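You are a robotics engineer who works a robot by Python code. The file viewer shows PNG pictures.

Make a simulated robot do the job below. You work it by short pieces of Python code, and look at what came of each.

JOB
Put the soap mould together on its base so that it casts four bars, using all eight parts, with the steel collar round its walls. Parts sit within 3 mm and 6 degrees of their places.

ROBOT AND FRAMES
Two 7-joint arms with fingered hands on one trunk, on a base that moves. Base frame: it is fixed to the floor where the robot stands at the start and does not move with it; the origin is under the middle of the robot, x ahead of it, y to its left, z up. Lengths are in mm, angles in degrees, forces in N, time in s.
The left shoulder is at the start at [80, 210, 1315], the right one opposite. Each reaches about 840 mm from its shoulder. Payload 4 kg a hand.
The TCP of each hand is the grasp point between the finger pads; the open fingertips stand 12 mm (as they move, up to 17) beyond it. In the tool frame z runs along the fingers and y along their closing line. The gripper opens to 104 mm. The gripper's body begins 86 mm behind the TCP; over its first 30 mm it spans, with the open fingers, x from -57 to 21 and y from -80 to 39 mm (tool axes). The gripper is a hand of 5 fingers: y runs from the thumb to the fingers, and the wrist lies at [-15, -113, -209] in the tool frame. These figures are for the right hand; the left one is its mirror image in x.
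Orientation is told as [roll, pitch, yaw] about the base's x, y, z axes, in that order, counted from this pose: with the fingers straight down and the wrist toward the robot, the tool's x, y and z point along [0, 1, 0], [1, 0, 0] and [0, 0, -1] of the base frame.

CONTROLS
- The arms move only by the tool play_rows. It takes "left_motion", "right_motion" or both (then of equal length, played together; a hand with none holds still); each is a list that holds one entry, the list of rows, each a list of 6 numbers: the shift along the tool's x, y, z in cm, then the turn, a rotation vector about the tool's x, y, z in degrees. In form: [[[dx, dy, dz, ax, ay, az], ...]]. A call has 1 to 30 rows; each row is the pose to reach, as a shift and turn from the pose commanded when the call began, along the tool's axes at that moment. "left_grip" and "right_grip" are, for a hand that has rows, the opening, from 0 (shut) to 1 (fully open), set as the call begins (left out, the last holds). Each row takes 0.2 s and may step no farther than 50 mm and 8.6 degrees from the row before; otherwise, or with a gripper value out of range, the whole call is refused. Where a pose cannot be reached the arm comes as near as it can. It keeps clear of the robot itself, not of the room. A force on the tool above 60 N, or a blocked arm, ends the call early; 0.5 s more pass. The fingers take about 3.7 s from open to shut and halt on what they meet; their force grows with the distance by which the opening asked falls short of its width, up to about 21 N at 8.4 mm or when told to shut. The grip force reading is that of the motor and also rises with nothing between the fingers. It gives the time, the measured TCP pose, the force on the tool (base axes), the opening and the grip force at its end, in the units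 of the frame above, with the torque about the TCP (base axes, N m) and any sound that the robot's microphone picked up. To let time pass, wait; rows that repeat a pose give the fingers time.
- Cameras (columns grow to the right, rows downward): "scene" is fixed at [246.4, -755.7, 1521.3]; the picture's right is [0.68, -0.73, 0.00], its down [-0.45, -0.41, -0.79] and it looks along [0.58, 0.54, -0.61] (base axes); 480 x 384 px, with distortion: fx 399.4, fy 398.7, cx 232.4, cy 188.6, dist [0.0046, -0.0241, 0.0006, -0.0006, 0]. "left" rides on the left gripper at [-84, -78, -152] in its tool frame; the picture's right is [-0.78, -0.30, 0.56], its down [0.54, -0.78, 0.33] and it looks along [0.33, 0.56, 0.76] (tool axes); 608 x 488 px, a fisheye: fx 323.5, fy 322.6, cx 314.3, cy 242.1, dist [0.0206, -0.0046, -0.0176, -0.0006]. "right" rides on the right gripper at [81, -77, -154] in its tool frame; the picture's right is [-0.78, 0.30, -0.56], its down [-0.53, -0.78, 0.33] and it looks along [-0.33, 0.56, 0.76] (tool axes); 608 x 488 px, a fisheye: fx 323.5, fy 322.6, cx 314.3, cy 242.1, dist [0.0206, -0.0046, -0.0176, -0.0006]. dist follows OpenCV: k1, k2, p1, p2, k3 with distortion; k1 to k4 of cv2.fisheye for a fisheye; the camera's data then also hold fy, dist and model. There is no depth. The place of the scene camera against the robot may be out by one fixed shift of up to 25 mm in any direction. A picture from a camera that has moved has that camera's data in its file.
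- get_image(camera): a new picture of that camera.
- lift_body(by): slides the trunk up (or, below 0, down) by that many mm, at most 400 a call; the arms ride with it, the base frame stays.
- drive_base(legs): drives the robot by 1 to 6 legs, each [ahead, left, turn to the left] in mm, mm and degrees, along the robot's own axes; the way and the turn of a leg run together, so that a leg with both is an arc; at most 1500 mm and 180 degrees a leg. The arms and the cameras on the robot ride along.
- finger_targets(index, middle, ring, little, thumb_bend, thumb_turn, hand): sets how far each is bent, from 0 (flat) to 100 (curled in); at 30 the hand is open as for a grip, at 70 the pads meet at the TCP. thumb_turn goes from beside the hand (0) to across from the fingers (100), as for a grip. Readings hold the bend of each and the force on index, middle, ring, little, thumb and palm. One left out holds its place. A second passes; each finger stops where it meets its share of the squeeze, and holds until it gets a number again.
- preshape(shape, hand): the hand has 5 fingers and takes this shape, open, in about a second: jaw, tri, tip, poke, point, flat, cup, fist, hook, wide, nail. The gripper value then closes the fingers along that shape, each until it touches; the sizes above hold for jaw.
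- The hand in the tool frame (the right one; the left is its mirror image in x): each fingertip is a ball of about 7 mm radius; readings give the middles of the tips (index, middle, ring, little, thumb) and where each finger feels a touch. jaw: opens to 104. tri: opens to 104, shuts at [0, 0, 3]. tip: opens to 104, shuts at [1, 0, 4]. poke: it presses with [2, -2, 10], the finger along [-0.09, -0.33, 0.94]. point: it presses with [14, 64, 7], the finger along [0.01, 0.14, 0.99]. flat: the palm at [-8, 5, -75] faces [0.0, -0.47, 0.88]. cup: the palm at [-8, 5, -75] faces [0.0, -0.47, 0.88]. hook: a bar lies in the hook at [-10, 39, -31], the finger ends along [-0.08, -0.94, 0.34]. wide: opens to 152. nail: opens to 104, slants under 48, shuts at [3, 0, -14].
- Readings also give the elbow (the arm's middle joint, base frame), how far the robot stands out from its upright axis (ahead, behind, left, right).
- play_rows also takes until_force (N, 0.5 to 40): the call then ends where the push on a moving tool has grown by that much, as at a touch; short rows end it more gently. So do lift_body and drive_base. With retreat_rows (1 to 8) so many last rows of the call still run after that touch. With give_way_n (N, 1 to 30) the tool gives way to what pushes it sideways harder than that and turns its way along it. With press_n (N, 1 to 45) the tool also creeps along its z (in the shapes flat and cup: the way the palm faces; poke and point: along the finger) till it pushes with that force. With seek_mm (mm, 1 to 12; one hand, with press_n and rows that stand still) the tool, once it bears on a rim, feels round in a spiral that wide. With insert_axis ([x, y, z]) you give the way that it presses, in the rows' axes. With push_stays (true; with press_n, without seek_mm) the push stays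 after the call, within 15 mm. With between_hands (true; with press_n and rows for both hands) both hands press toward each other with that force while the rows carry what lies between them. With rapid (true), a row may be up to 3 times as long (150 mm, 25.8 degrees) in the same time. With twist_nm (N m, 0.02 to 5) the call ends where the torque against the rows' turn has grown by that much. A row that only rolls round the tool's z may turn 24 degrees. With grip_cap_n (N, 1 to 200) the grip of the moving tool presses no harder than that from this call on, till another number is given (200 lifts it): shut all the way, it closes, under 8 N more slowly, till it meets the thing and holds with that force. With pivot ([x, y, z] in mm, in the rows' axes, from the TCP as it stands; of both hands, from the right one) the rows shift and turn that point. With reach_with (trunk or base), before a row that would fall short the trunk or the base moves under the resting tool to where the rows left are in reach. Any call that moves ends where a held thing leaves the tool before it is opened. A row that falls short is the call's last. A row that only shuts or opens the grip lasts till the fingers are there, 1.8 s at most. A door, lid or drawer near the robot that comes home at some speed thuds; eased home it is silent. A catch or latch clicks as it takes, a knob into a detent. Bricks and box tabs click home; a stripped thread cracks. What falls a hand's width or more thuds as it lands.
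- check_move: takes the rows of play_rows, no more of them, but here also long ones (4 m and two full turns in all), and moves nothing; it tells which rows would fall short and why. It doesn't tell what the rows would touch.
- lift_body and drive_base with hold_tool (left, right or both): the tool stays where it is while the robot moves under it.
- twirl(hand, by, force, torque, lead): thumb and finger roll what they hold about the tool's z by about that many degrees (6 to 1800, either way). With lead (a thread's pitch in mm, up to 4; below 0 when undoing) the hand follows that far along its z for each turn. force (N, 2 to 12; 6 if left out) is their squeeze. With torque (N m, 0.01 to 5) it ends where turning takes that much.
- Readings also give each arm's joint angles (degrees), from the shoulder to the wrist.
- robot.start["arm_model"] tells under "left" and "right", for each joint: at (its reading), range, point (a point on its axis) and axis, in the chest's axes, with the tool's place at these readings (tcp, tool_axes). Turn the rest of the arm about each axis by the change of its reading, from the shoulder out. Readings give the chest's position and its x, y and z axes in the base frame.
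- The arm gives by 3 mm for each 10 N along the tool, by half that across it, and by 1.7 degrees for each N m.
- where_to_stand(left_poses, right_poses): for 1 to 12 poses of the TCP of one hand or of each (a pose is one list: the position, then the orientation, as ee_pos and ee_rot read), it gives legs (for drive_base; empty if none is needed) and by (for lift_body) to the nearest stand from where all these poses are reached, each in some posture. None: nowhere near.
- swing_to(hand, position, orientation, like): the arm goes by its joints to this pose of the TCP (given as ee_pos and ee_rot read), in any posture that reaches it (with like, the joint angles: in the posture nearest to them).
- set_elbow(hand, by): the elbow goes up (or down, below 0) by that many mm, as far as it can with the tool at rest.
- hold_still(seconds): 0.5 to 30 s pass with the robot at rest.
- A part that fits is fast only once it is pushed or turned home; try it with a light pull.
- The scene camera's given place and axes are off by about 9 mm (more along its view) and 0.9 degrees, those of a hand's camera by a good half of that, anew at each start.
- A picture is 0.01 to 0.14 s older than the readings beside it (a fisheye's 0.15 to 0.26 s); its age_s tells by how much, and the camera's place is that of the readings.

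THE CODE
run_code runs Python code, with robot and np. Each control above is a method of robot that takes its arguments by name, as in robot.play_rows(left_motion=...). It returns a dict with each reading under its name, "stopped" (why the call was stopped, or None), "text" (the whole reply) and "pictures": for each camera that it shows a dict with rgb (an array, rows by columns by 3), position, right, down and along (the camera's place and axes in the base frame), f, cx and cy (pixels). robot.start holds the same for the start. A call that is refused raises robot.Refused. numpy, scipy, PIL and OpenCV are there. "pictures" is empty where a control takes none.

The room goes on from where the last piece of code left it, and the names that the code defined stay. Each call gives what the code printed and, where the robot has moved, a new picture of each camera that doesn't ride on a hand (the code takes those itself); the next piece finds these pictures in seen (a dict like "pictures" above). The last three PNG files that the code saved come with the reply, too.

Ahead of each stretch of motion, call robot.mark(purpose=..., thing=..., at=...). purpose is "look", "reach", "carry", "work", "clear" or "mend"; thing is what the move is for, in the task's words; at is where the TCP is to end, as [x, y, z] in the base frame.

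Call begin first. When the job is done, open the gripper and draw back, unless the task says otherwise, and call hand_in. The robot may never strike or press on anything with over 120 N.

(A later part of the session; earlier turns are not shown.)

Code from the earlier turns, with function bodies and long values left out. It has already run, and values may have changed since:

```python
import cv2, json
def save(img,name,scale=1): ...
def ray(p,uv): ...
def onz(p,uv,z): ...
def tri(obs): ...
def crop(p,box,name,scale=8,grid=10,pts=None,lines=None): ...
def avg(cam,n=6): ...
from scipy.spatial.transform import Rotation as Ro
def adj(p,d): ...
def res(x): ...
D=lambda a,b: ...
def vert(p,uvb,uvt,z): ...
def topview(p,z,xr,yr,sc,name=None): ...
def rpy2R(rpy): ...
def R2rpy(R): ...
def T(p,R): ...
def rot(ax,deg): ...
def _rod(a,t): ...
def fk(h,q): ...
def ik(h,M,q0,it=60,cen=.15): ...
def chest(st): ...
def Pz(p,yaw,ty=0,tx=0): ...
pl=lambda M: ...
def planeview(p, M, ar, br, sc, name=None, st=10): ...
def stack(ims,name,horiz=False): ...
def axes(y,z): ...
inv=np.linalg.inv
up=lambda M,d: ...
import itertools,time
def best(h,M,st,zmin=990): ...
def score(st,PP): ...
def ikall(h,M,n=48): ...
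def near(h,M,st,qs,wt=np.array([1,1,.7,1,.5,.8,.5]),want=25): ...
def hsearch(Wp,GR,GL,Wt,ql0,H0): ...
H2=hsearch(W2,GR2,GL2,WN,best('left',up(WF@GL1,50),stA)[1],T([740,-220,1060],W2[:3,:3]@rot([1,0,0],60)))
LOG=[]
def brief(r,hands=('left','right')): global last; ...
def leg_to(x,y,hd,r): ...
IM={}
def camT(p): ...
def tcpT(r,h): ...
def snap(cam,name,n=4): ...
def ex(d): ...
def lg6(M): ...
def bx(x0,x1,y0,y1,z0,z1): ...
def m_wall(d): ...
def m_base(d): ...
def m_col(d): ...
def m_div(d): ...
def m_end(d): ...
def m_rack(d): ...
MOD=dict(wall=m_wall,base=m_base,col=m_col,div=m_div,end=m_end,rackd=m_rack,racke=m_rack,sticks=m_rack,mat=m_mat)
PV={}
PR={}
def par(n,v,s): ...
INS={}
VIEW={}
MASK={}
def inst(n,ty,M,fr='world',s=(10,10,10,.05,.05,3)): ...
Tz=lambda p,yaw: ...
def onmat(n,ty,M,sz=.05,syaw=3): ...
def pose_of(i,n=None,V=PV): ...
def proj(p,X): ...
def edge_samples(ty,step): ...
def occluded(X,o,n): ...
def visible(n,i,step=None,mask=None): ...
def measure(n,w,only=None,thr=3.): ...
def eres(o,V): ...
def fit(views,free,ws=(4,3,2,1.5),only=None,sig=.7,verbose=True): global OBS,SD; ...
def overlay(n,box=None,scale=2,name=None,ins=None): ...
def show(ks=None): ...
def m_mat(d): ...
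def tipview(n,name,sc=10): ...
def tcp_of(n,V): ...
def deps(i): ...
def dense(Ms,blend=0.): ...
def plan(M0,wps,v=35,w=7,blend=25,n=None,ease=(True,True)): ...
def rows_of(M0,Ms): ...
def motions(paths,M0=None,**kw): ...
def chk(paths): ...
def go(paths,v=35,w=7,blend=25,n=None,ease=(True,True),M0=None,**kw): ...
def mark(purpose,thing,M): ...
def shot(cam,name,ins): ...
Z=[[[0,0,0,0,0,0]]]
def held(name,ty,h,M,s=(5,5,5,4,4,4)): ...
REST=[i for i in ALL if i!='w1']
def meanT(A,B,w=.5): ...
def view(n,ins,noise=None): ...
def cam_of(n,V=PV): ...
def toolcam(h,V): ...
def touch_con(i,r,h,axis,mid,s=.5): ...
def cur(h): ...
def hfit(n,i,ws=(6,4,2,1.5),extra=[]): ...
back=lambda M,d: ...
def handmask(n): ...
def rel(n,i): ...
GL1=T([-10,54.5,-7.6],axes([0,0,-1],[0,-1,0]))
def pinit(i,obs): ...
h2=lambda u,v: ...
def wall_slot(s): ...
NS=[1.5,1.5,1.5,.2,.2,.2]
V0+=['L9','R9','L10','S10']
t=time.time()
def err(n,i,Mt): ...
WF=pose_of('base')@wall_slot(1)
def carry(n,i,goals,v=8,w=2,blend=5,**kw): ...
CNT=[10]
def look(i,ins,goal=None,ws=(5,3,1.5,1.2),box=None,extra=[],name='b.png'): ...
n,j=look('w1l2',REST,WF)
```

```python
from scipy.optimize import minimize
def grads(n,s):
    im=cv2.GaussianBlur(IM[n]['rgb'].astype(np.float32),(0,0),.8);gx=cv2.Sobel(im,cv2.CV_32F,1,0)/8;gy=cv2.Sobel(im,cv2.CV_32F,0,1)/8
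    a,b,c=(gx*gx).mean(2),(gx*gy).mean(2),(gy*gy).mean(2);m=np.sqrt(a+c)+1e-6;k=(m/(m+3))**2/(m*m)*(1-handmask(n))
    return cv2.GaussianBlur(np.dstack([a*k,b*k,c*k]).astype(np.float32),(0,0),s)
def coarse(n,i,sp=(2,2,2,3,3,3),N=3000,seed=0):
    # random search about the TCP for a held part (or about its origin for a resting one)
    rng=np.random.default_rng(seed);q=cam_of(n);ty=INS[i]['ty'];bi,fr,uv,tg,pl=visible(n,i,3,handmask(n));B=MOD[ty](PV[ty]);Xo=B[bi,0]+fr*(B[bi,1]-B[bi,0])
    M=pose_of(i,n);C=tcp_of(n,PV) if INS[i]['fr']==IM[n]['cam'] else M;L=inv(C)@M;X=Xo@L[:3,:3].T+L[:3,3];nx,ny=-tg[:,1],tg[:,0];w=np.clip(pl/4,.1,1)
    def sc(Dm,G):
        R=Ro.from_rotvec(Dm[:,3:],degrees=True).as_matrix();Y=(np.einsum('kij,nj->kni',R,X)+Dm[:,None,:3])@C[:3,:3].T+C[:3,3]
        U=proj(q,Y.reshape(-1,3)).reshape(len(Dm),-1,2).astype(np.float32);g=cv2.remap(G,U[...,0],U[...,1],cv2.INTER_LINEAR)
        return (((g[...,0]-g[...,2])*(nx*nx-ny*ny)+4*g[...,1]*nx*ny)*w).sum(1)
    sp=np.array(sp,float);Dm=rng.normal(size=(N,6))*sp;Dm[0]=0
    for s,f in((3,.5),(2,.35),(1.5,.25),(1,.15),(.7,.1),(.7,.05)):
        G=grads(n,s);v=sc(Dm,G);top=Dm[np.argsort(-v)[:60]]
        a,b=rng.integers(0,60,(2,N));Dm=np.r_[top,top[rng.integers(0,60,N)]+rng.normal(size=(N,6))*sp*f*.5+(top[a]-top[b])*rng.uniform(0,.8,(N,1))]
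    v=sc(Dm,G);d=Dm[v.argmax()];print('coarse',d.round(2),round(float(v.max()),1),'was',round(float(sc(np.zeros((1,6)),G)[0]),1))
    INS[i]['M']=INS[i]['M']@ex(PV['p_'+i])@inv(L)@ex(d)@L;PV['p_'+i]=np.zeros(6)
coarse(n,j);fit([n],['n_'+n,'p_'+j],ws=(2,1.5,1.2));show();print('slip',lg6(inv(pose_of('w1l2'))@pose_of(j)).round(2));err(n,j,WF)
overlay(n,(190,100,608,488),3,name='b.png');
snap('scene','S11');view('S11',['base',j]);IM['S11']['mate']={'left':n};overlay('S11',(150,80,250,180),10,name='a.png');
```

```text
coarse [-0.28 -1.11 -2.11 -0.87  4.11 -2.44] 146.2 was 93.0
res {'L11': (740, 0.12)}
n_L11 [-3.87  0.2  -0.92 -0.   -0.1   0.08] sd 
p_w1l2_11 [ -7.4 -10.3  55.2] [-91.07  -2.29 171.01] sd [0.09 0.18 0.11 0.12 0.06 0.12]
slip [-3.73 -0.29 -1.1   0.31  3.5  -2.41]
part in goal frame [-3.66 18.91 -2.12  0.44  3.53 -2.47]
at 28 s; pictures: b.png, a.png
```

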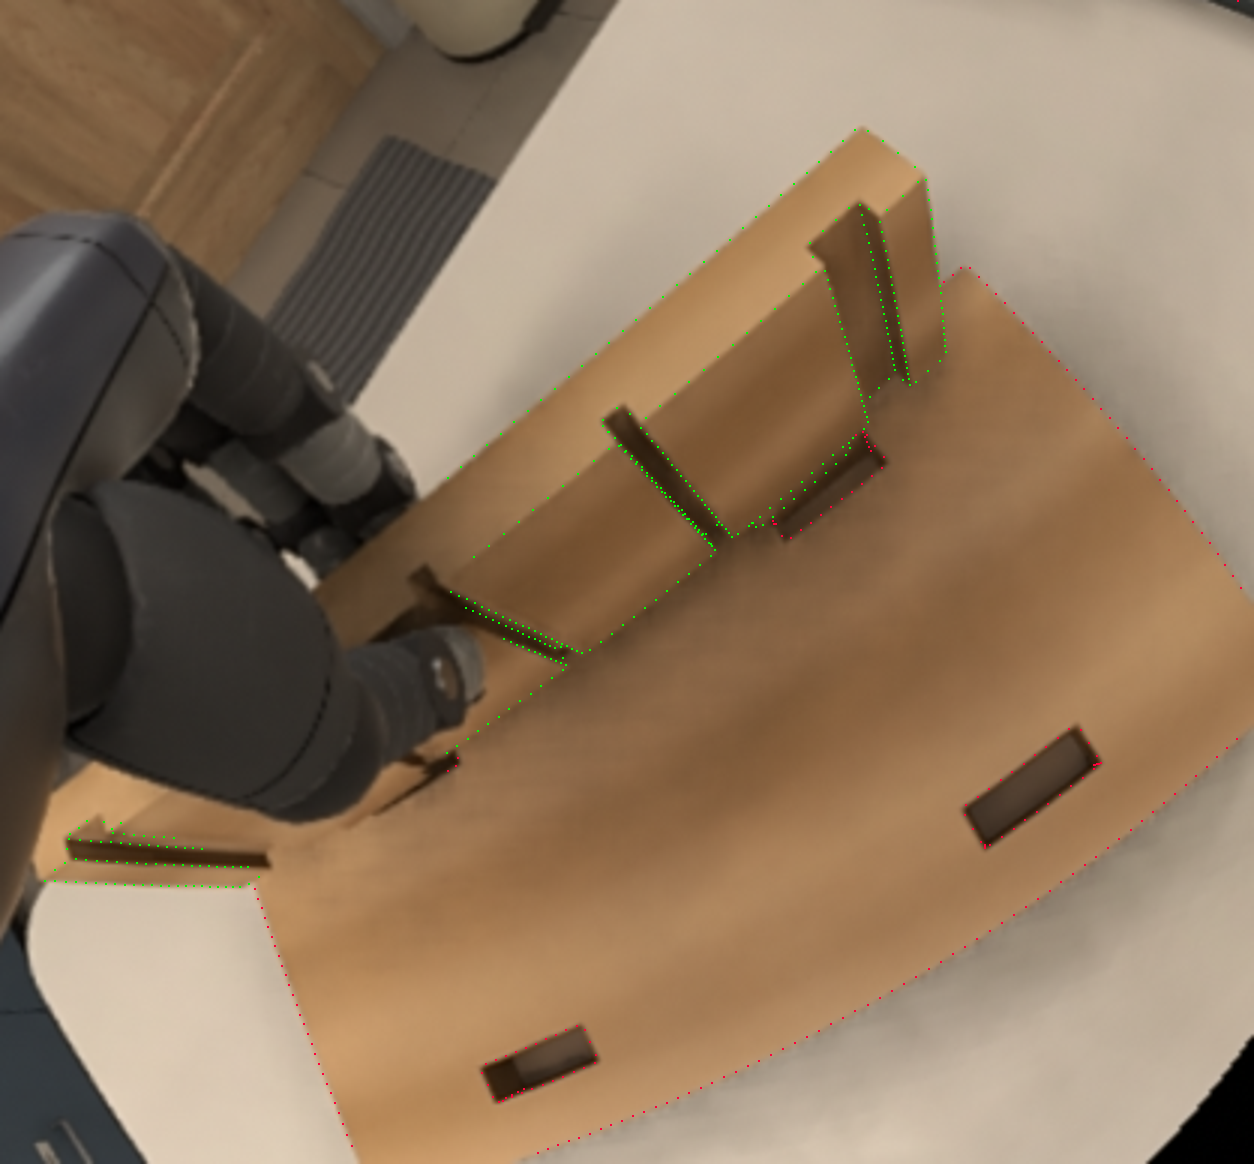

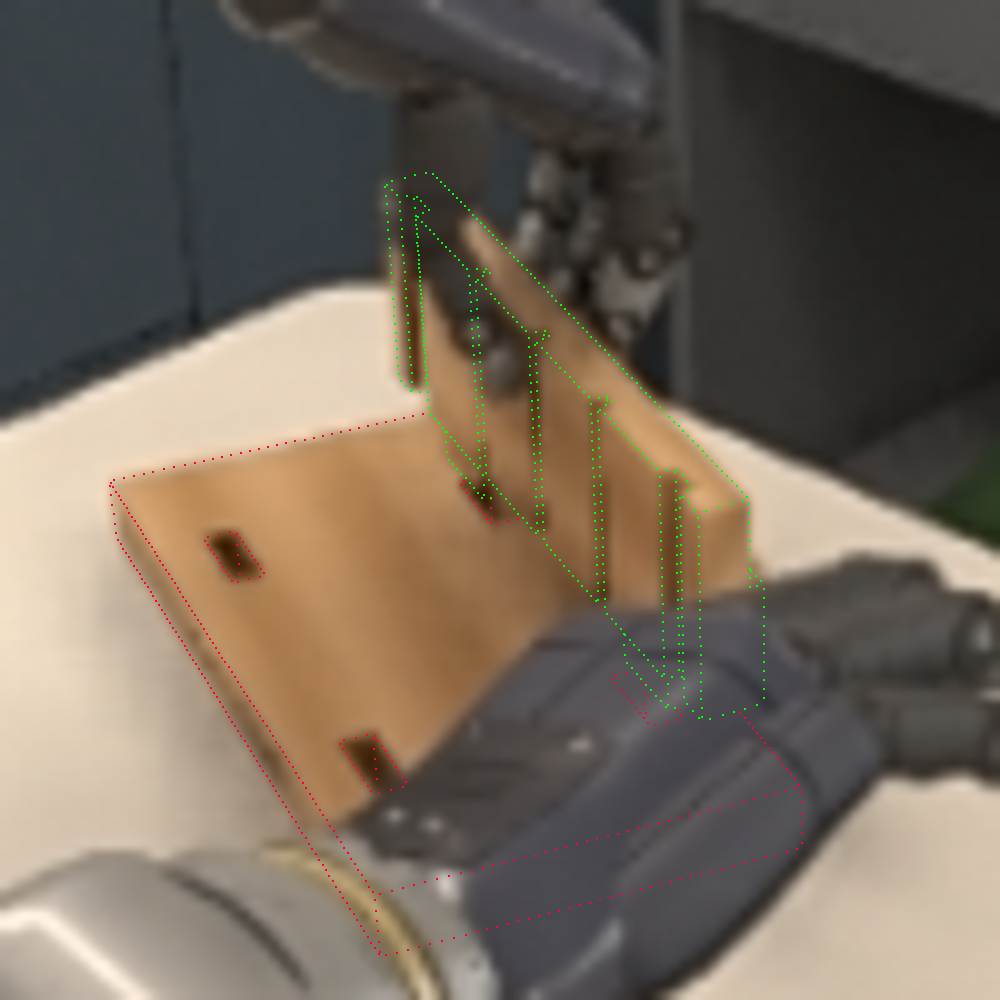

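```python
for L in LOG[-4:]:print(L['time'],L['left_fingertips'],L['left_bend'],L['left_finger forces'])
def look(i,ins,goal=None,ws=(2,1.5,1.2),box=None,extra=[],name='b.png',sp=(1.5,1.5,1.5,2.5,2.5,2.5)):
    h=INS[i]['fr'];CNT[0]+=1;n=h[0].upper()+str(CNT[0]);j=i.split('_')[0]+'_'+str(CNT[0])
    prev=[k for k in VIEW if IM[k]['cam']==h][-1]
    held(j,INS[i]['ty'],h,pose_of(i),(2,2,2,2,2,2));shot(h,n,ins+[j]);PV['n_'+n]=PV['n_'+prev].copy()
    coarse(n,j,sp);fit([n],['n_'+n],ws=(6,3),only=ins,verbose=False)
    fit([n],['n_'+n,'p_'+j]+extra,ws=ws);print(n,j,'n',PV['n_'+n].round(2),'slip',lg6(inv(pose_of(i))@pose_of(j)).round(2),'sd',SD['p_'+j].round(2))
    if goal is not None: err(n,j,goal)
    print(last[h+'_fingertips'])
    overlay(n,box or((190,100,608,488) if h=='left' else(20,100,440,488)),3,name=name);return n,j
r=carry(n,j,[up(WF,18.5)],v=4,w=1.5)
n,j=look(j,REST,WF)
```

```text
19.6 [[-5.8, 9.8, 3.5], [11.3, 10.1, 4.1], [27.3, 9.3, 0.3], [43.4, 7.9, -12.0], [-1.2, -15.2, 3.2]] [67.0, 69.0, 69.0, 70.0, 64.0, 100.0] [11.4, 4.5, 3.3, 1.3, 20.0, 0.1]
21.1 [[-6.4, 12.2, 5.1], [11.3, 10.1, 4.1], [26.6, 8.4, 1.5], [43.5, 6.8, -12.0], [-2.3, -14.4, 2.9]] [65.0, 68.0, 69.0, 71.0, 65.0, 100.0] [12.8, 5.4, 2.7, 0.1, 19.0, 0.0]
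26.3 [[-6.5, 11.0, 4.4], [11.3, 10.1, 4.1], [27.7, 8.1, -0.2], [42.7, 6.9, -11.9], [-0.7, -15.1, 2.8]] [66.0, 69.0, 70.0, 71.0, 64.0, 100.0] [11.6, 4.4, 4.2, 1.0, 20.8, 0.1]
27.8 [[-2.5, 10.7, 4.3], [11.3, 10.1, 4.1], [27.0, 6.8, -0.3], [41.6, 5.4, -13.9], [-0.6, -15.5, 2.8]] [66.0, 69.0, 70.0, 71.0, 64.0, 100.0] [12.0, 5.0, 2.9, 0.1, 19.3, 0.1]
rows 5 [-0.2  -0.11  0.07  0.18 -2.59  3.46]
t 29.3 stopped: None | base [239.5, -121.7, -10.2] chest [243.2, -121.9, 1314.1]
  left [993.4, 53.4, 960.6] [-2.1, -1.4, -32.0] F [0.5, 0.6, -0.3] Tq [0.01, 0.01, -0.02] w 8.7 gf 20.7 [11.3, 4.8, 3.4, 0.4, 20.1, 0.0]
    q [15.9, 60.1, 3.8, 29.8, 24.9, -62.3, -46.1] elb [602.4, 93.8, 1147.9]
   left_touch [[-5.0, 7.8, 5.3], [9.6, 5.4, 3.0], [25.9, 3.2, 0.4], [41.8, 0.6, -13.1], [1.0, -9.7, 3.4]]
   left joints allow a turn about the tool's z of [10.0, -90.0]
coarse [-0.18 -0.2  -0.25 -0.22 -0.4   1.06] 150.3 was 99.5
res {'L12': (769, 0.1)}
L12 w1l2_12 n [-2.79 -1.21  0.04  0.04 -0.06  0.  ] slip [ 0.45  0.1   0.44 -0.17 -1.06  0.43] sd [0.09 0.18 0.13 0.14 0.06 0.12]
part in goal frame [ 0.25 18.09  0.16 -0.22 -1.03  0.51]
[[-3.7, 10.4, 4.8], [11.3, 10.1, 4.1], [27.0, 6.8, -0.3], [42.6, 6.5, -13.3], [-0.6, -15.5, 2.8]]
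at 29 s; pictures: scene, b.png
```

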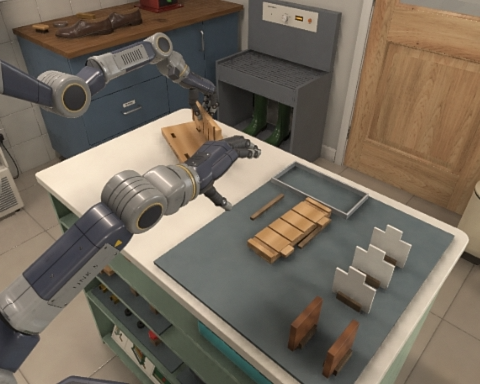

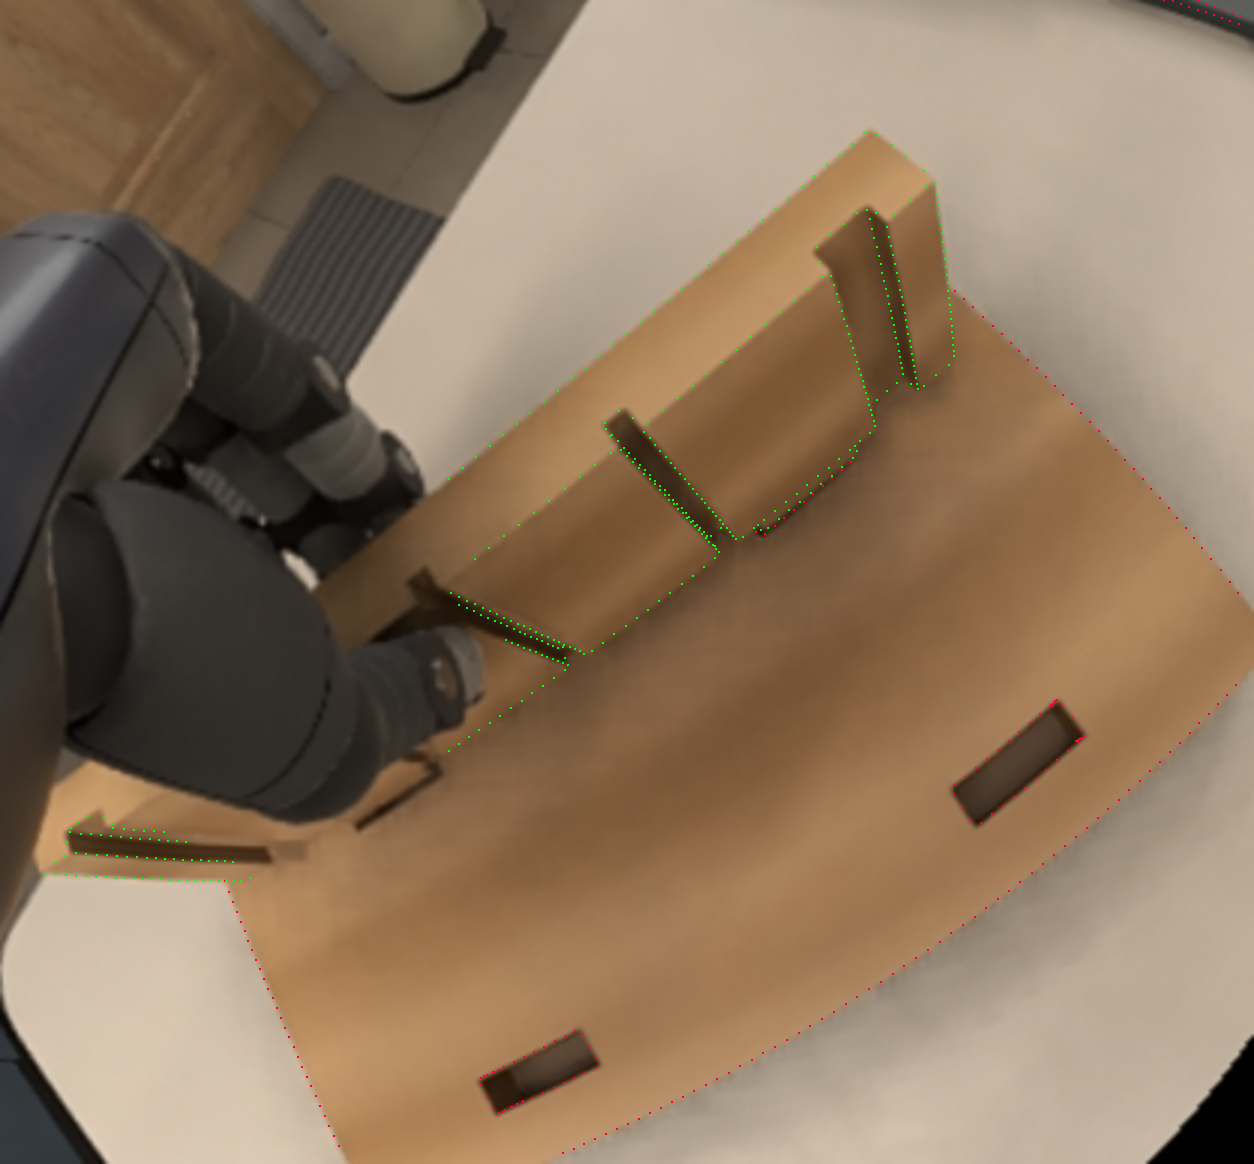

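```python
r=carry(n,j,[up(WF,17),up(WF,-1.5)],v=2.5,w=.7,blend=1,until_force=5)
n,j=look(j,REST,WF)
```

```text
rows 11 [ 0.07 -0.07  1.94 -0.18  0.57 -1.01]
t 31.6 stopped: None | base [239.5, -121.7, -10.2] chest [243.5, -121.9, 1314.1]
  left [992.9, 54.4, 942.1] [-1.6, -1.5, -30.9] F [2.0, 0.6, 0.3] Tq [0.04, -0.07, 0.04] w 8.4 gf 20.5 [11.5, 5.7, 1.9, 0.5, 17.8, 0.0]
    q [15.7, 58.8, 3.9, 28.7, 24.7, -59.2, -46.3] elb [600.3, 92.6, 1145.0]
   left_touch [[-5.9, 7.7, 6.0], [10.1, 4.6, 4.0], [26.7, 2.7, -0.4], [40.8, 0.7, -12.2], [1.0, -9.4, 3.0]]
   left joints allow a turn about the tool's z of [10.0, -90.0]
coarse [-0.22 -0.12 -0.12 -0.87 -0.08 -0.02] 135.7 was 132.1
res {'L13': (667, 0.1)}
L13 w1l2_13 n [-3.08 -0.98 -1.76  0.05 -0.05  0.09] slip [ 0.46 -0.18 -0.37  0.41  0.01  0.24] sd [0.1  0.2  0.18 0.19 0.06 0.13]
part in goal frame [ 0.02  0.98 -0.16  0.4   0.01  0.26]
[[-3.7, 10.4, 4.8], [9.0, 9.9, 3.3], [27.1, 7.6, -0.3], [42.4, 5.7, -12.4], [-0.6, -15.5, 2.8]]
at 32 s; pictures: scene, b.png
```

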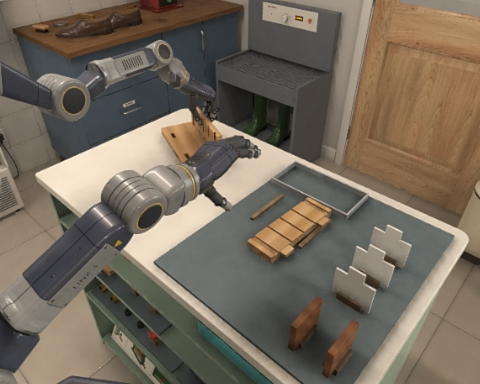

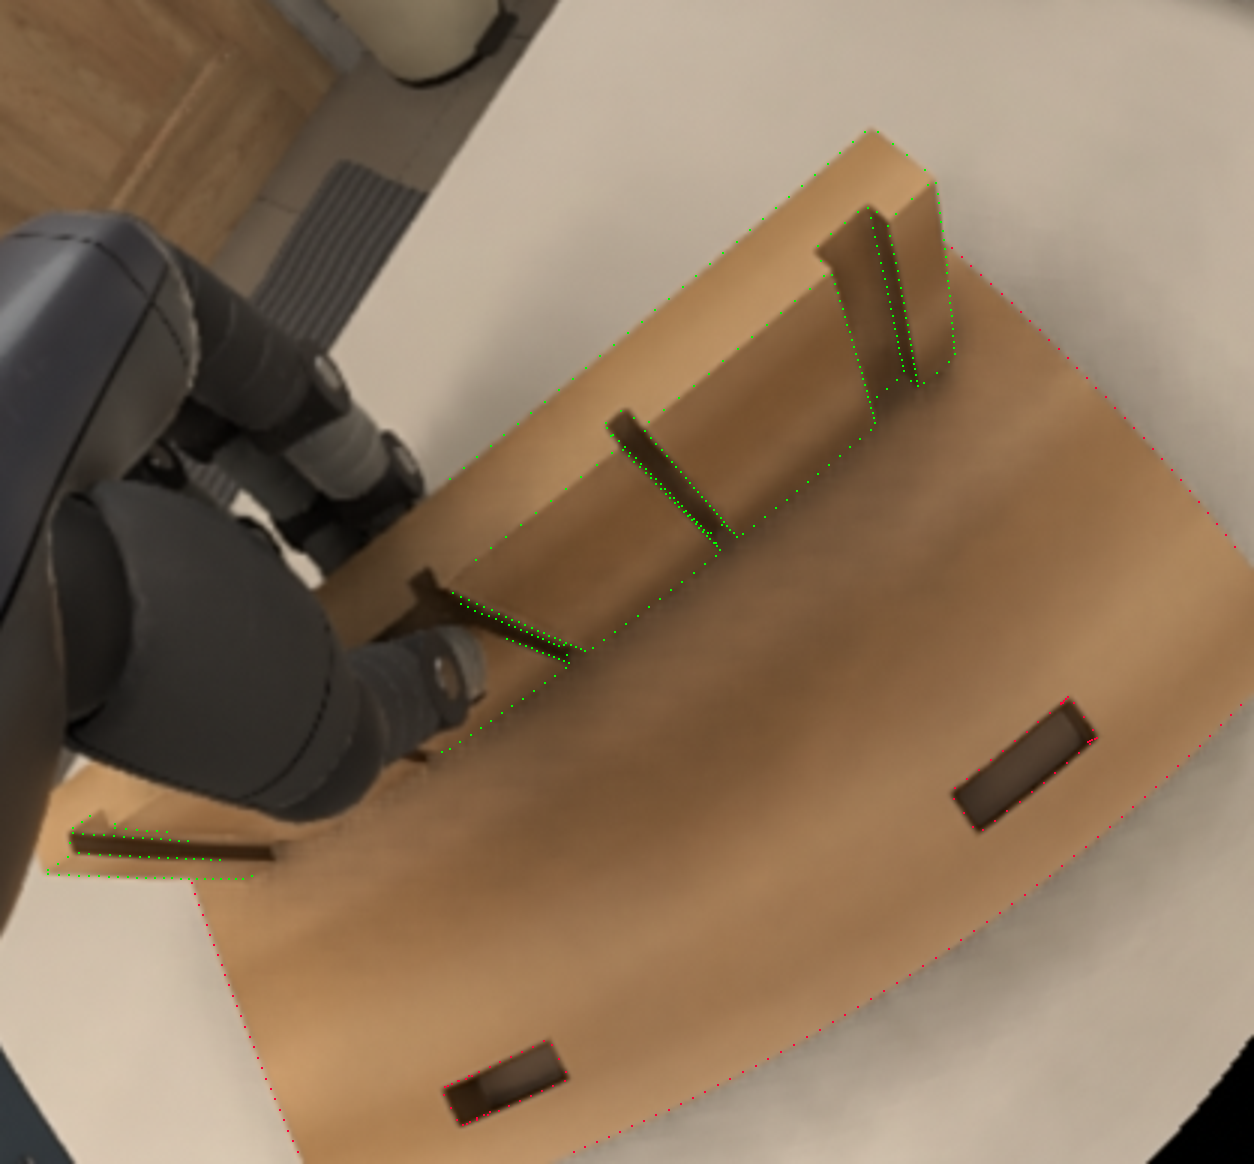

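```python
mark('work','first long wall',up(cur('left'),-2))
def down(h,d,f,step=1.):
    M=cur(h);k=max(1,int(round(d/step)));r=robot.play_rows(**{h+'_motion':rows_of(M,[up(M,-d*(i+1)/k) for i in range(k)])},until_force=f);brief(r,[h]);return r
r=down('left',5,6)
n,j=look(j,REST,WF)
```

```text
t 33.4 stopped: stopped in row 5 (left hand): the force on the tool changed by as much as was asked; the commanded pose now lies on the row's line, as far along as the tool got | base [239.4, -121.7, -10.2] chest [241.9, -122.4, 1314.3]
  left [993.4, 54.2, 941.8] [-1.3, -1.8, -30.8] F [0.4, 0.0, 1.4] Tq [0.02, 0.0, 0.01] w 8.6 gf 20.7 [11.3, 6.0, 1.8, 0.4, 18.6, 0.0]
    q [15.6, 58.9, 3.9, 28.2, 24.7, -58.7, -46.6] elb [600.3, 92.6, 1145.0]
   left_touch [[-5.6, 7.7, 5.6], [10.2, 5.2, 4.1], [27.3, 2.2, 0.2], [41.1, 0.9, -13.2], [0.8, -10.0, 3.0]]
   left joints allow a turn about the tool's z of [10.0, -90.0]
   stopped in row 5 (left hand) the force on the tool changed by as much as was asked; the commanded pose now lies on the row's line, as far along as the tool got
coarse [-0.06 -0.07 -0.19  0.57 -0.09 -0.  ] 138.9 was 136.7
res {'L14': (647, 0.11)}
L14 w1l2_14 n [-3.35 -0.81 -0.39  0.09 -0.13  0.12] slip [ 0.04  0.26  0.82 -0.77  0.03 -0.07] sd [0.1  0.2  0.2  0.21 0.06 0.13]
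part in goal frame [ 0.07 -0.49  0.02 -0.17  0.07  0.  ]
[[-3.7, 10.4, 4.8], [9.0, 9.9, 3.3], [27.1, 7.6, -0.3], [42.4, 5.7, -12.4], [-0.6, -15.5, 2.8]]
at 33 s; pictures: scene, b.png
```

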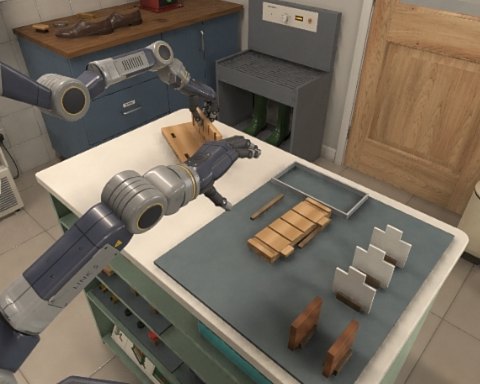

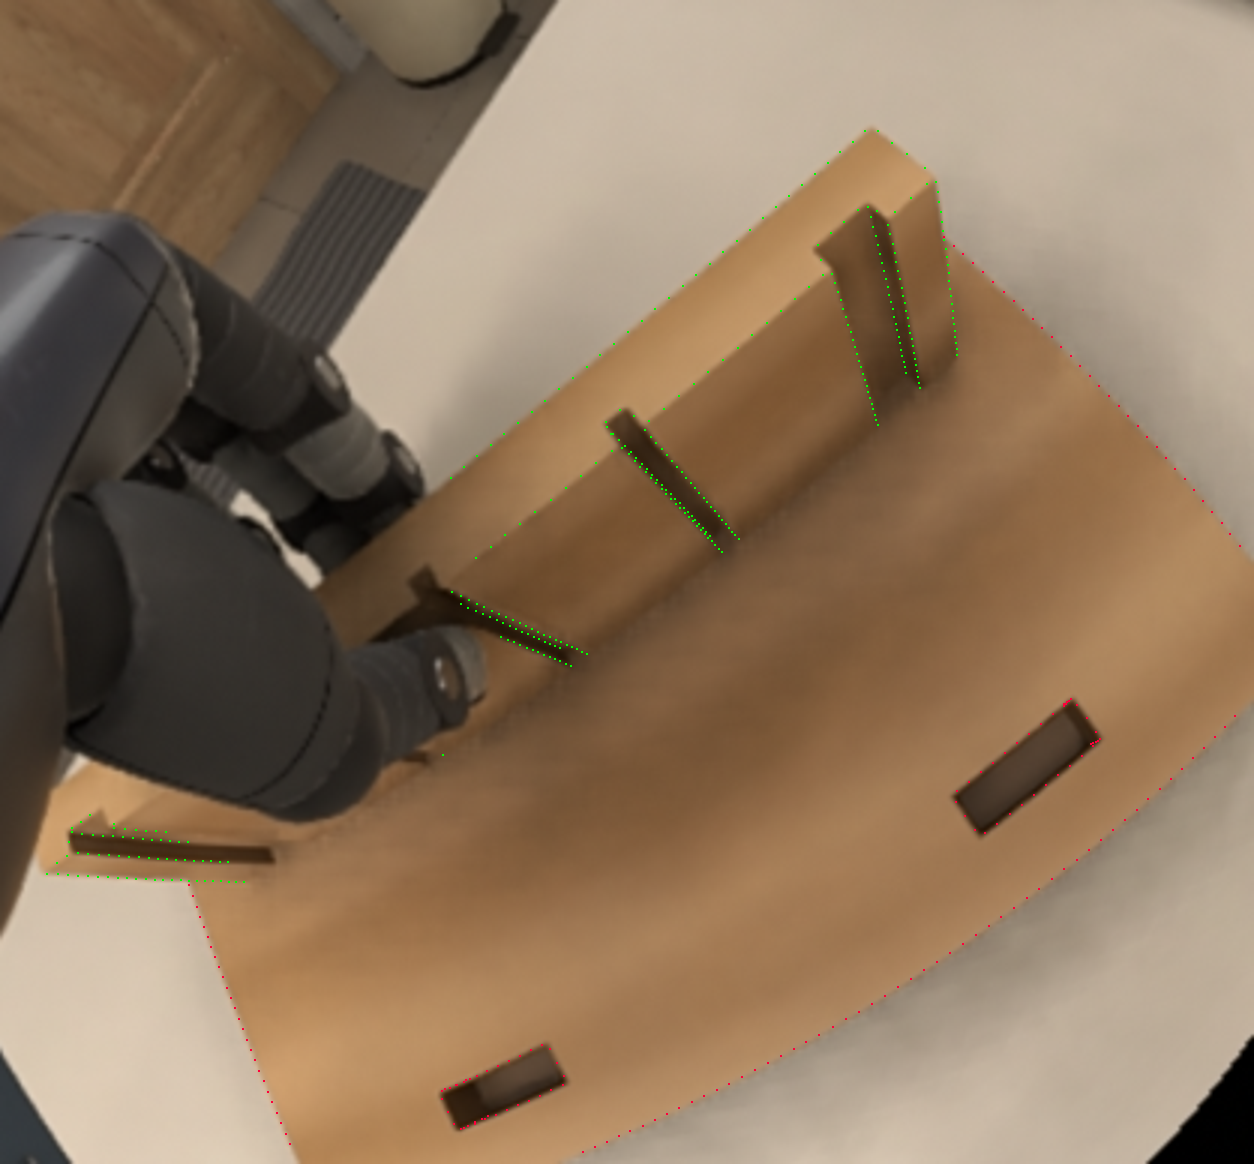

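```python
inst('wf','wall',wall_slot(1),'base',(.5,.1,.5,1,.3,.1))
W2=pose_of('w2');GR2=T([-57,27.2,-4.3],axes([0,1,0],[0,0,-1]));GL2=T([25,56,-7.7],axes([0,0,1],[0,-1,0])@rot([0,0,1],5))
ML=cur('left');MR=cur('right')
paths={'left':[up(ML,45),back(H2@GL2,60)],'right':[up(W2@GR2,45)]}
m=motions(paths,v=30,w=6.5,blend=15);print(len(m['left_motion'][0]),robot.check_move(**m)['text'])
chk({'right':[up(W2@GR2,45),W2@GR2,up(W2@GR2,40),H2@GR2],'left':[up(ML,45),back(H2@GL2,60),back(H2@GL2,60),back(H2@GL2,60)]})
chk({'left':[up(ML,45),back(H2@GL2,60),H2@GL2,up(pose_of('base')@wall_slot(-1)@GL2,40),pose_of('base')@wall_slot(-1)@GL2]})
for M in plan(ML,paths['left'],v=30,w=6.5,blend=15):print(M[:3,3].round(),[round((M@np.r_[p,1])[2]) for p in([0,-32,11],[-6,31,11],[28,31,8],[-75,-77,-153])])
```

```text
15 every row is in reach
left fingertips at the last pose, as now bent (base frame): [[826.0, -121.0, 1065.0], [840.0, -119.0, 1063.0], [856.0, -114.0, 1061.0], [871.0, -102.0, 1065.0], [827.0, -106.0, 1043.0]]
right fingertips at the last pose, as now bent (base frame): [[782.0, -330.0, 928.0], [799.0, -330.0, 928.0], [816.0, -331.0, 933.0], [830.0, -333.0, 948.0], [783.0, -433.0, 930.0]]
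every row is in reach
left fingertips at the last pose, as now bent (base frame): [[826.0, -121.0, 1065.0], [840.0, -119.0, 1063.0], [856.0, -114.0, 1061.0], [871.0, -102.0, 1065.0], [827.0, -106.0, 1043.0]]
right fingertips at the last pose, as now bent (base frame): [[744.0, -154.0, 1051.0], [761.0, -151.0, 1048.0], [778.0, -151.0, 1049.0], [795.0, -158.0, 1058.0], [750.0, -239.0, 994.0]]
every row is in reach
left fingertips at the last pose, as now bent (base frame): [[924.0, 94.0, 938.0], [929.0, 106.0, 939.0], [936.0, 122.0, 942.0], [941.0, 136.0, 954.0], [903.0, 109.0, 939.0]]
[993.  55. 952.] [940, 942, 945, 1105]
[993.  54. 975.] [963, 965, 967, 1127]
[982.  43. 991.] [977, 983, 984, 1140]
[969.  29. 997.] [981, 992, 991, 1142]
[ 955.   16. 1003.] [985, 1000, 999, 1141]
[ 941.    2. 1009.] [989, 1009, 1007, 1140]
[ 928.  -12. 1015.] [993, 1018, 1015, 1137]
[ 914.  -26. 1021.] [997, 1027, 1023, 1132]
[ 900.  -40. 1027.] [1001, 1035, 1032, 1127]
[ 887.  -54. 1033.] [1005, 1044, 1040, 1120]
[ 873.  -68. 1039.] [1010, 1052, 1049, 1113]
[ 860.  -81. 1045.] [1014, 1061, 1058, 1105]
[ 846.  -95. 1051.] [1019, 1069, 1066, 1096]
[ 835. -106. 1056.] [1023, 1075, 1073, 1089]
[ 830. -112. 1058.] [1025, 1078, 1077, 1085]
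at 33 s; pictures: scene
```

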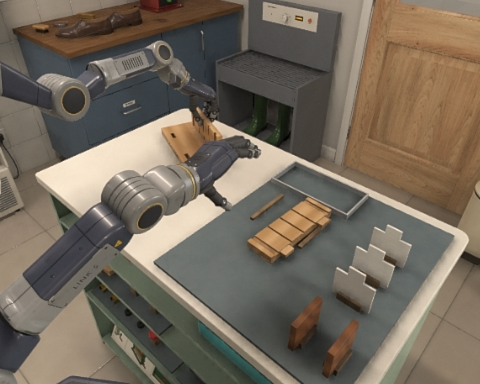

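```python
mark('clear','first long wall',up(ML,45))
r=robot.play_rows(left_motion=Z,left_grip=0.28);brief(r,['left'])
mark('reach','second long wall',W2@GR2)
r=go(paths,v=30,w=6.5,blend=15,left_grip=0.38,right_grip=1.0)
REST=REST+['wf']
shot('right','R20',REST);overlay('R20',name='a.png');shot('left','L20',REST);overlay('L20',name='b.png');CNT[0]=20
```

```text
t 34.8 stopped: None | base [239.4, -121.7, -10.2] chest [242.1, -122.3, 1314.3]
  left [992.1, 52.9, 941.3] [-1.4, -1.7, -30.8] F [-0.5, -1.1, -0.3] Tq [0.04, -0.01, 0.05] w 29.6 gf 0.2 [0.0, 0.0, 0.0, 0.1, 0.0, 0.1]
    q [15.6, 58.6, 3.9, 28.8, 24.7, -59.0, -46.5] elb [600.3, 89.5, 1141.7]
   left_mean force [0.33, 0.09, 0.37]
   right_mean force [0.0, 0.1, 0.06]
   left joints allow a turn about the tool's z of [10.0, -90.0]
rows 15
t 38.7 stopped: None | base [239.4, -121.7, -10.2] chest [242.9, -123.2, 1315.7]
  left [828.9, -110.5, 1056.6] [-9.2, -55.7, -78.5] F [-0.1, -0.1, 0.1] Tq [0.01, 0.0, -0.01] w 39.0 gf 0.1 [0.1, 0.0, 0.0, 0.1, 0.1, 0.0]
    q [7.6, 40.6, 20.8, 48.4, 79.3, -99.0, -87.4] elb [535.4, 55.0, 1074.4]
  right [786.4, -381.6, 932.1] [0.1, 0.0, 87.0] F [0.4, 0.0, 0.6] Tq [0.01, 0.01, 0.03] w 97.8 gf 0.0 [0.1, 0.0, 0.0, 0.0, 0.1, 0.0]
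    q [9.8, 54.6, -10.0, 35.3, 44.6, -96.0, -99.2] elb [499.4, -422.7, 1125.6]
   left joints allow a turn about the tool's z of [50.0, -170.0]
   right joints allow a turn about the tool's z of [220.0, -20.0]
  off left [ 0.71 -2.41 -0.06  0.34  0.1  -0.13]
  off right [-1.57 -1.11  0.7  -0.    0.03  0.11]
at 45 s; pictures: scene, a.png, b.png
```

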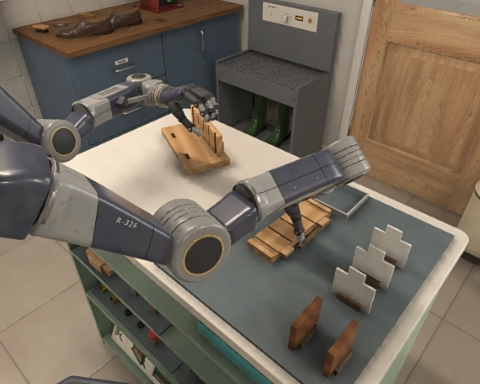

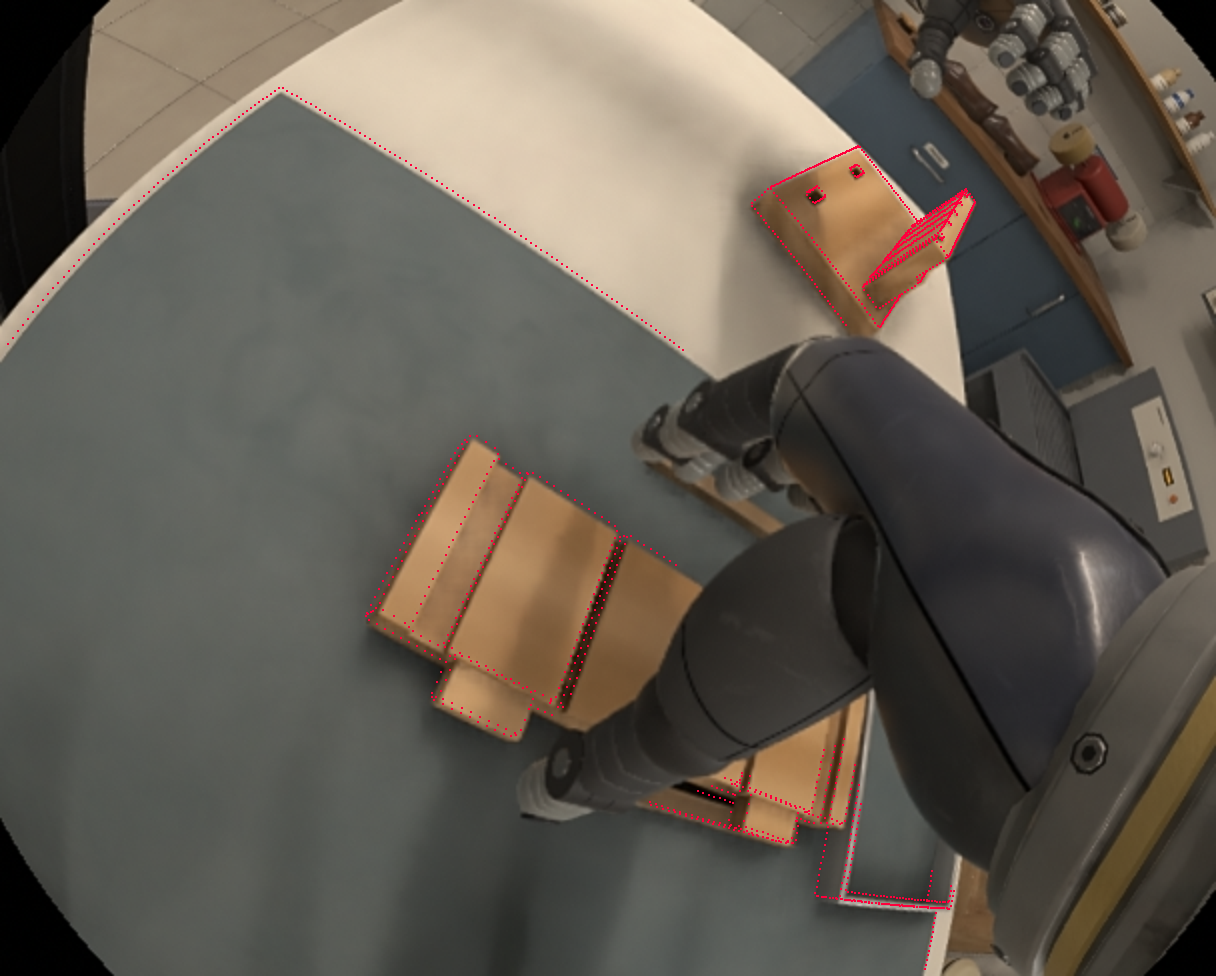

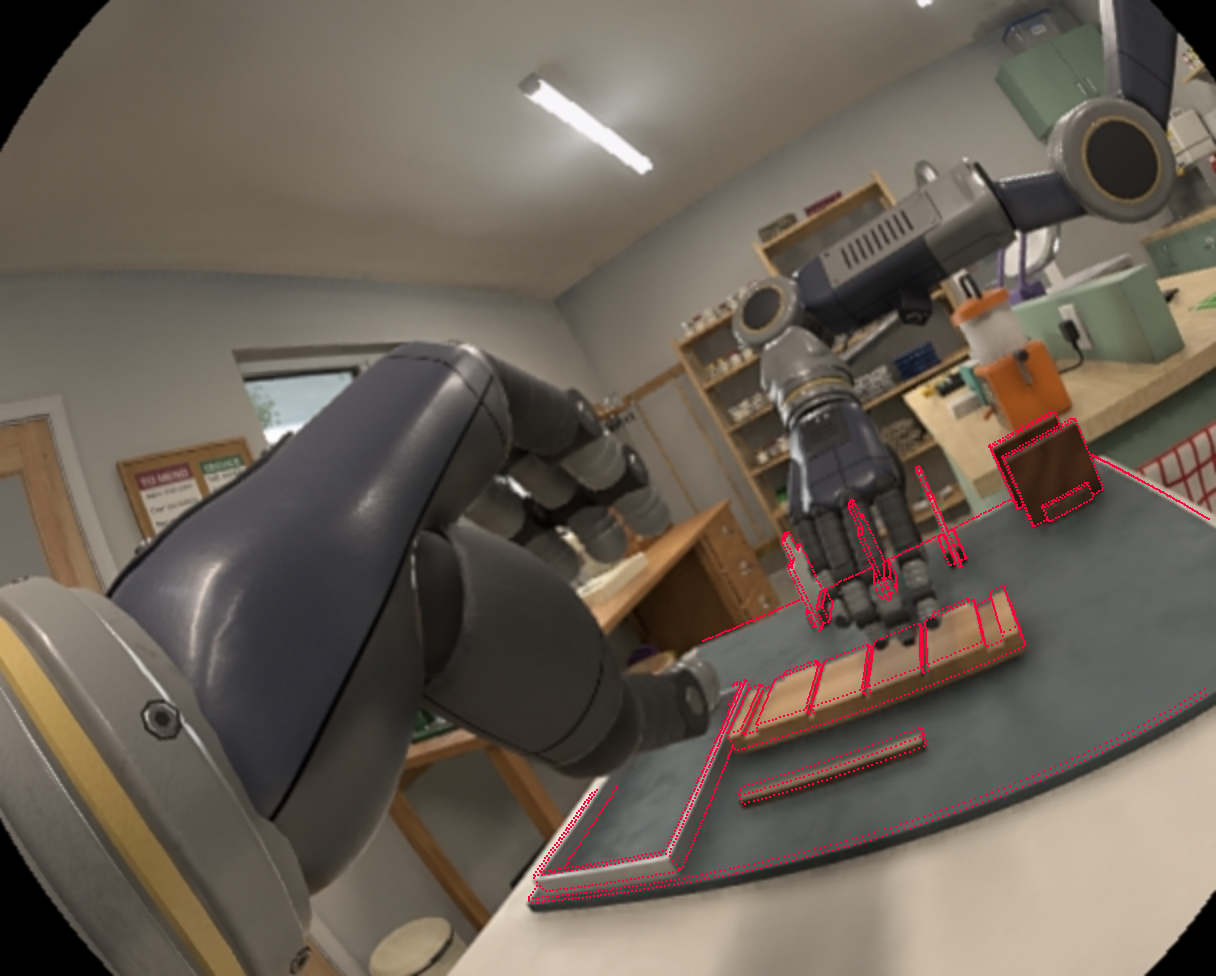

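```python
print(last['right_fingertips'],last['right_bend'])
fit(['R20'],['n_R20'],ws=(5,3));fit(['R20'],['n_R20','p_w2'],ws=(2,1.5));show()
d=rel('R20','w2')@GR2;print(lg6(d).round(2))
tg=cur('right')@d
r=go({'right':[back(tg,25),tg]},blend=8,v=10,until_force=6);print(r['right_fingertips'])
shot('right','R21',REST);PV['n_R21']=PV['n_R20'].copy();fit(['R21'],['n_R21'],ws=(4,2,1.5));show();print('tool in wall',lg6(inv(GR2)@inv(rel('R21','w2'))).round(2));overlay('R21',name='a.png');
```

```text
[[5.7, 55.0, 4.0], [-11.7, 59.2, 4.3], [-27.5, 58.8, 0.0], [-43.9, 56.7, -18.8], [-0.1, -59.3, 1.8]] [32.0, 30.0, 30.0, 30.0, 34.0, 97.0]
res {'R20': (673, 0.26)}
res {'R20': (676, 0.2)}
n_R20 [ 0.84  1.81 -0.99 -0.12  0.01 -0.  ] sd 
p_w2 [ 840.3 -410.4  891.7] [ 0.    0.01 -3.  ] sd [0.38 0.2  0.28 0.05 0.05 0.09]
[ 0.66 -0.34 45.24  0.12 -0.02 -0.04]
rows 7
t 50.8 stopped: None | base [239.5, -121.7, -10.2] chest [242.7, -123.1, 1315.7]
  right [784.1, -382.2, 887.5] [0.1, 0.0, 87.0] F [-0.3, -0.4, -0.3] Tq [0.0, -0.04, 0.02] w 97.8 gf 0.1 [0.0, 0.1, 0.1, 0.0, 0.0, 0.0]
    q [9.1, 54.2, -10.0, 27.6, 44.4, -89.8, -104.4] elb [497.5, -422.5, 1126.0]
   right joints allow a turn about the tool's z of [210.0, -10.0]
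  off right [ 1.53  1.13 -1.07 -0.1   0.01  0.05]
[[5.7, 55.0, 4.0], [-11.7, 59.2, 4.3], [-27.5, 58.8, 0.0], [-43.9, 56.7, -18.8], [-0.1, -59.3, 1.8]]
res {'R21': (579, 0.22)}
n_R21 [ 0.52  1.62 -1.29 -0.13  0.05 -0.02] sd 
tool in wall [ 1.25  0.85 -1.38 -0.12  0.05  0.04]
at 54 s; pictures: scene, a.png
```

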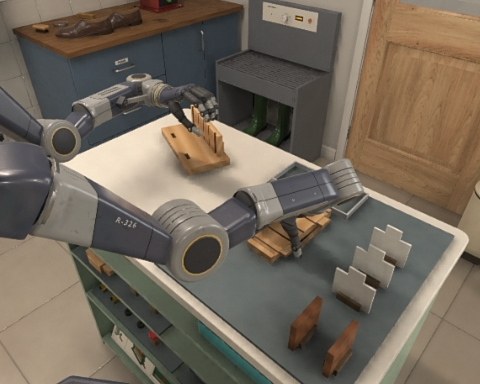

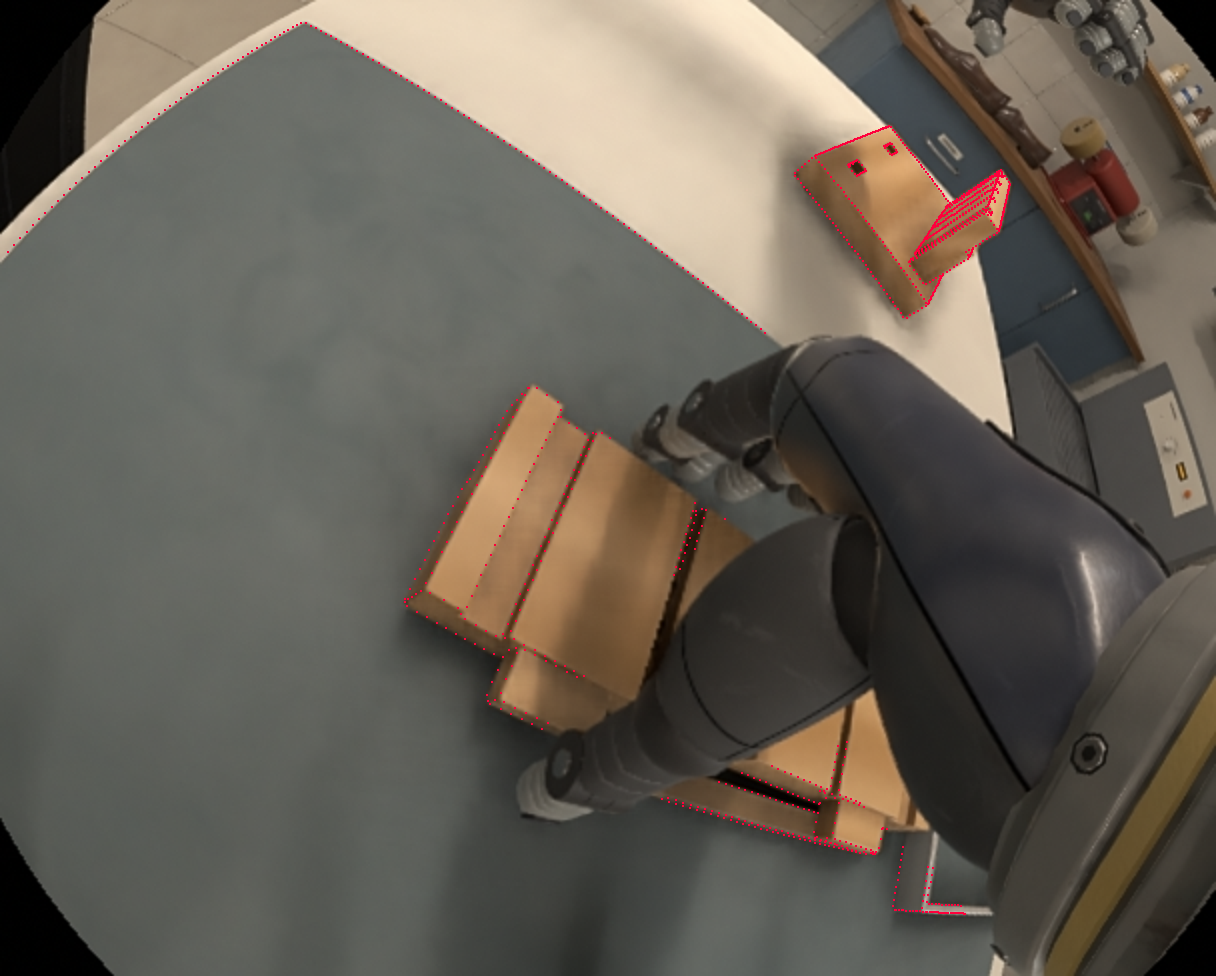

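```python
r=robot.play_rows(right_motion=[[[0,0,.16,0,0,0]]+[[0,0,.16,0,0,0]]*6],right_grip=0.0);brief(r,['right'])
REST=[i for i in REST if i!='w2']
held('w2r','wall','right',inv(GR2));CNT[0]=21
n,j=look('w2r',REST,name='a.png',box=(150,120,500,470))
```

```text
t 57.5 stopped: None | base [239.5, -121.6, -10.2] chest [242.6, -122.7, 1315.7]
  right [784.3, -379.9, 887.9] [0.2, -0.1, 87.1] F [1.4, 0.7, 2.0] Tq [0.07, 0.07, 0.0] w 84.9 gf 20.9 [11.9, 7.1, 3.2, 0.0, 20.7, 0.0]
    q [9.0, 54.1, -9.9, 27.3, 44.4, -89.6, -104.6] elb [497.5, -422.5, 1126.0]
   left_mean force [0.19, -0.09, 0.0]
   right_mean force [0.1, 0.33, 0.54]
   right_touch [[6.4, 43.1, -3.9], [-10.5, 42.3, 4.0], [-28.0, 42.7, 1.0], None, [0.3, -41.1, 2.5]]
   right joints allow a turn about the tool's z of [210.0, -10.0]
coarse [-1.56  0.77  0.29  0.91  0.01  1.28] 134.1 was 66.1
res {'R22': (549, 0.18)}
R22 w2r_22 n [ 1.4   1.19 -0.55 -0.02 -0.01  0.04] slip [ 0.95 -0.45  0.21 -0.34 -0.06 -1.2 ] sd [0.1  0.11 0.23 0.24 0.15 0.07]
[[6.1, 50.7, 4.9], [-11.1, 48.5, 4.3], [-28.2, 47.7, 0.7], [-42.4, 47.2, -13.8], [1.1, -46.3, 3.0]]
at 58 s; pictures: scene, a.png
```

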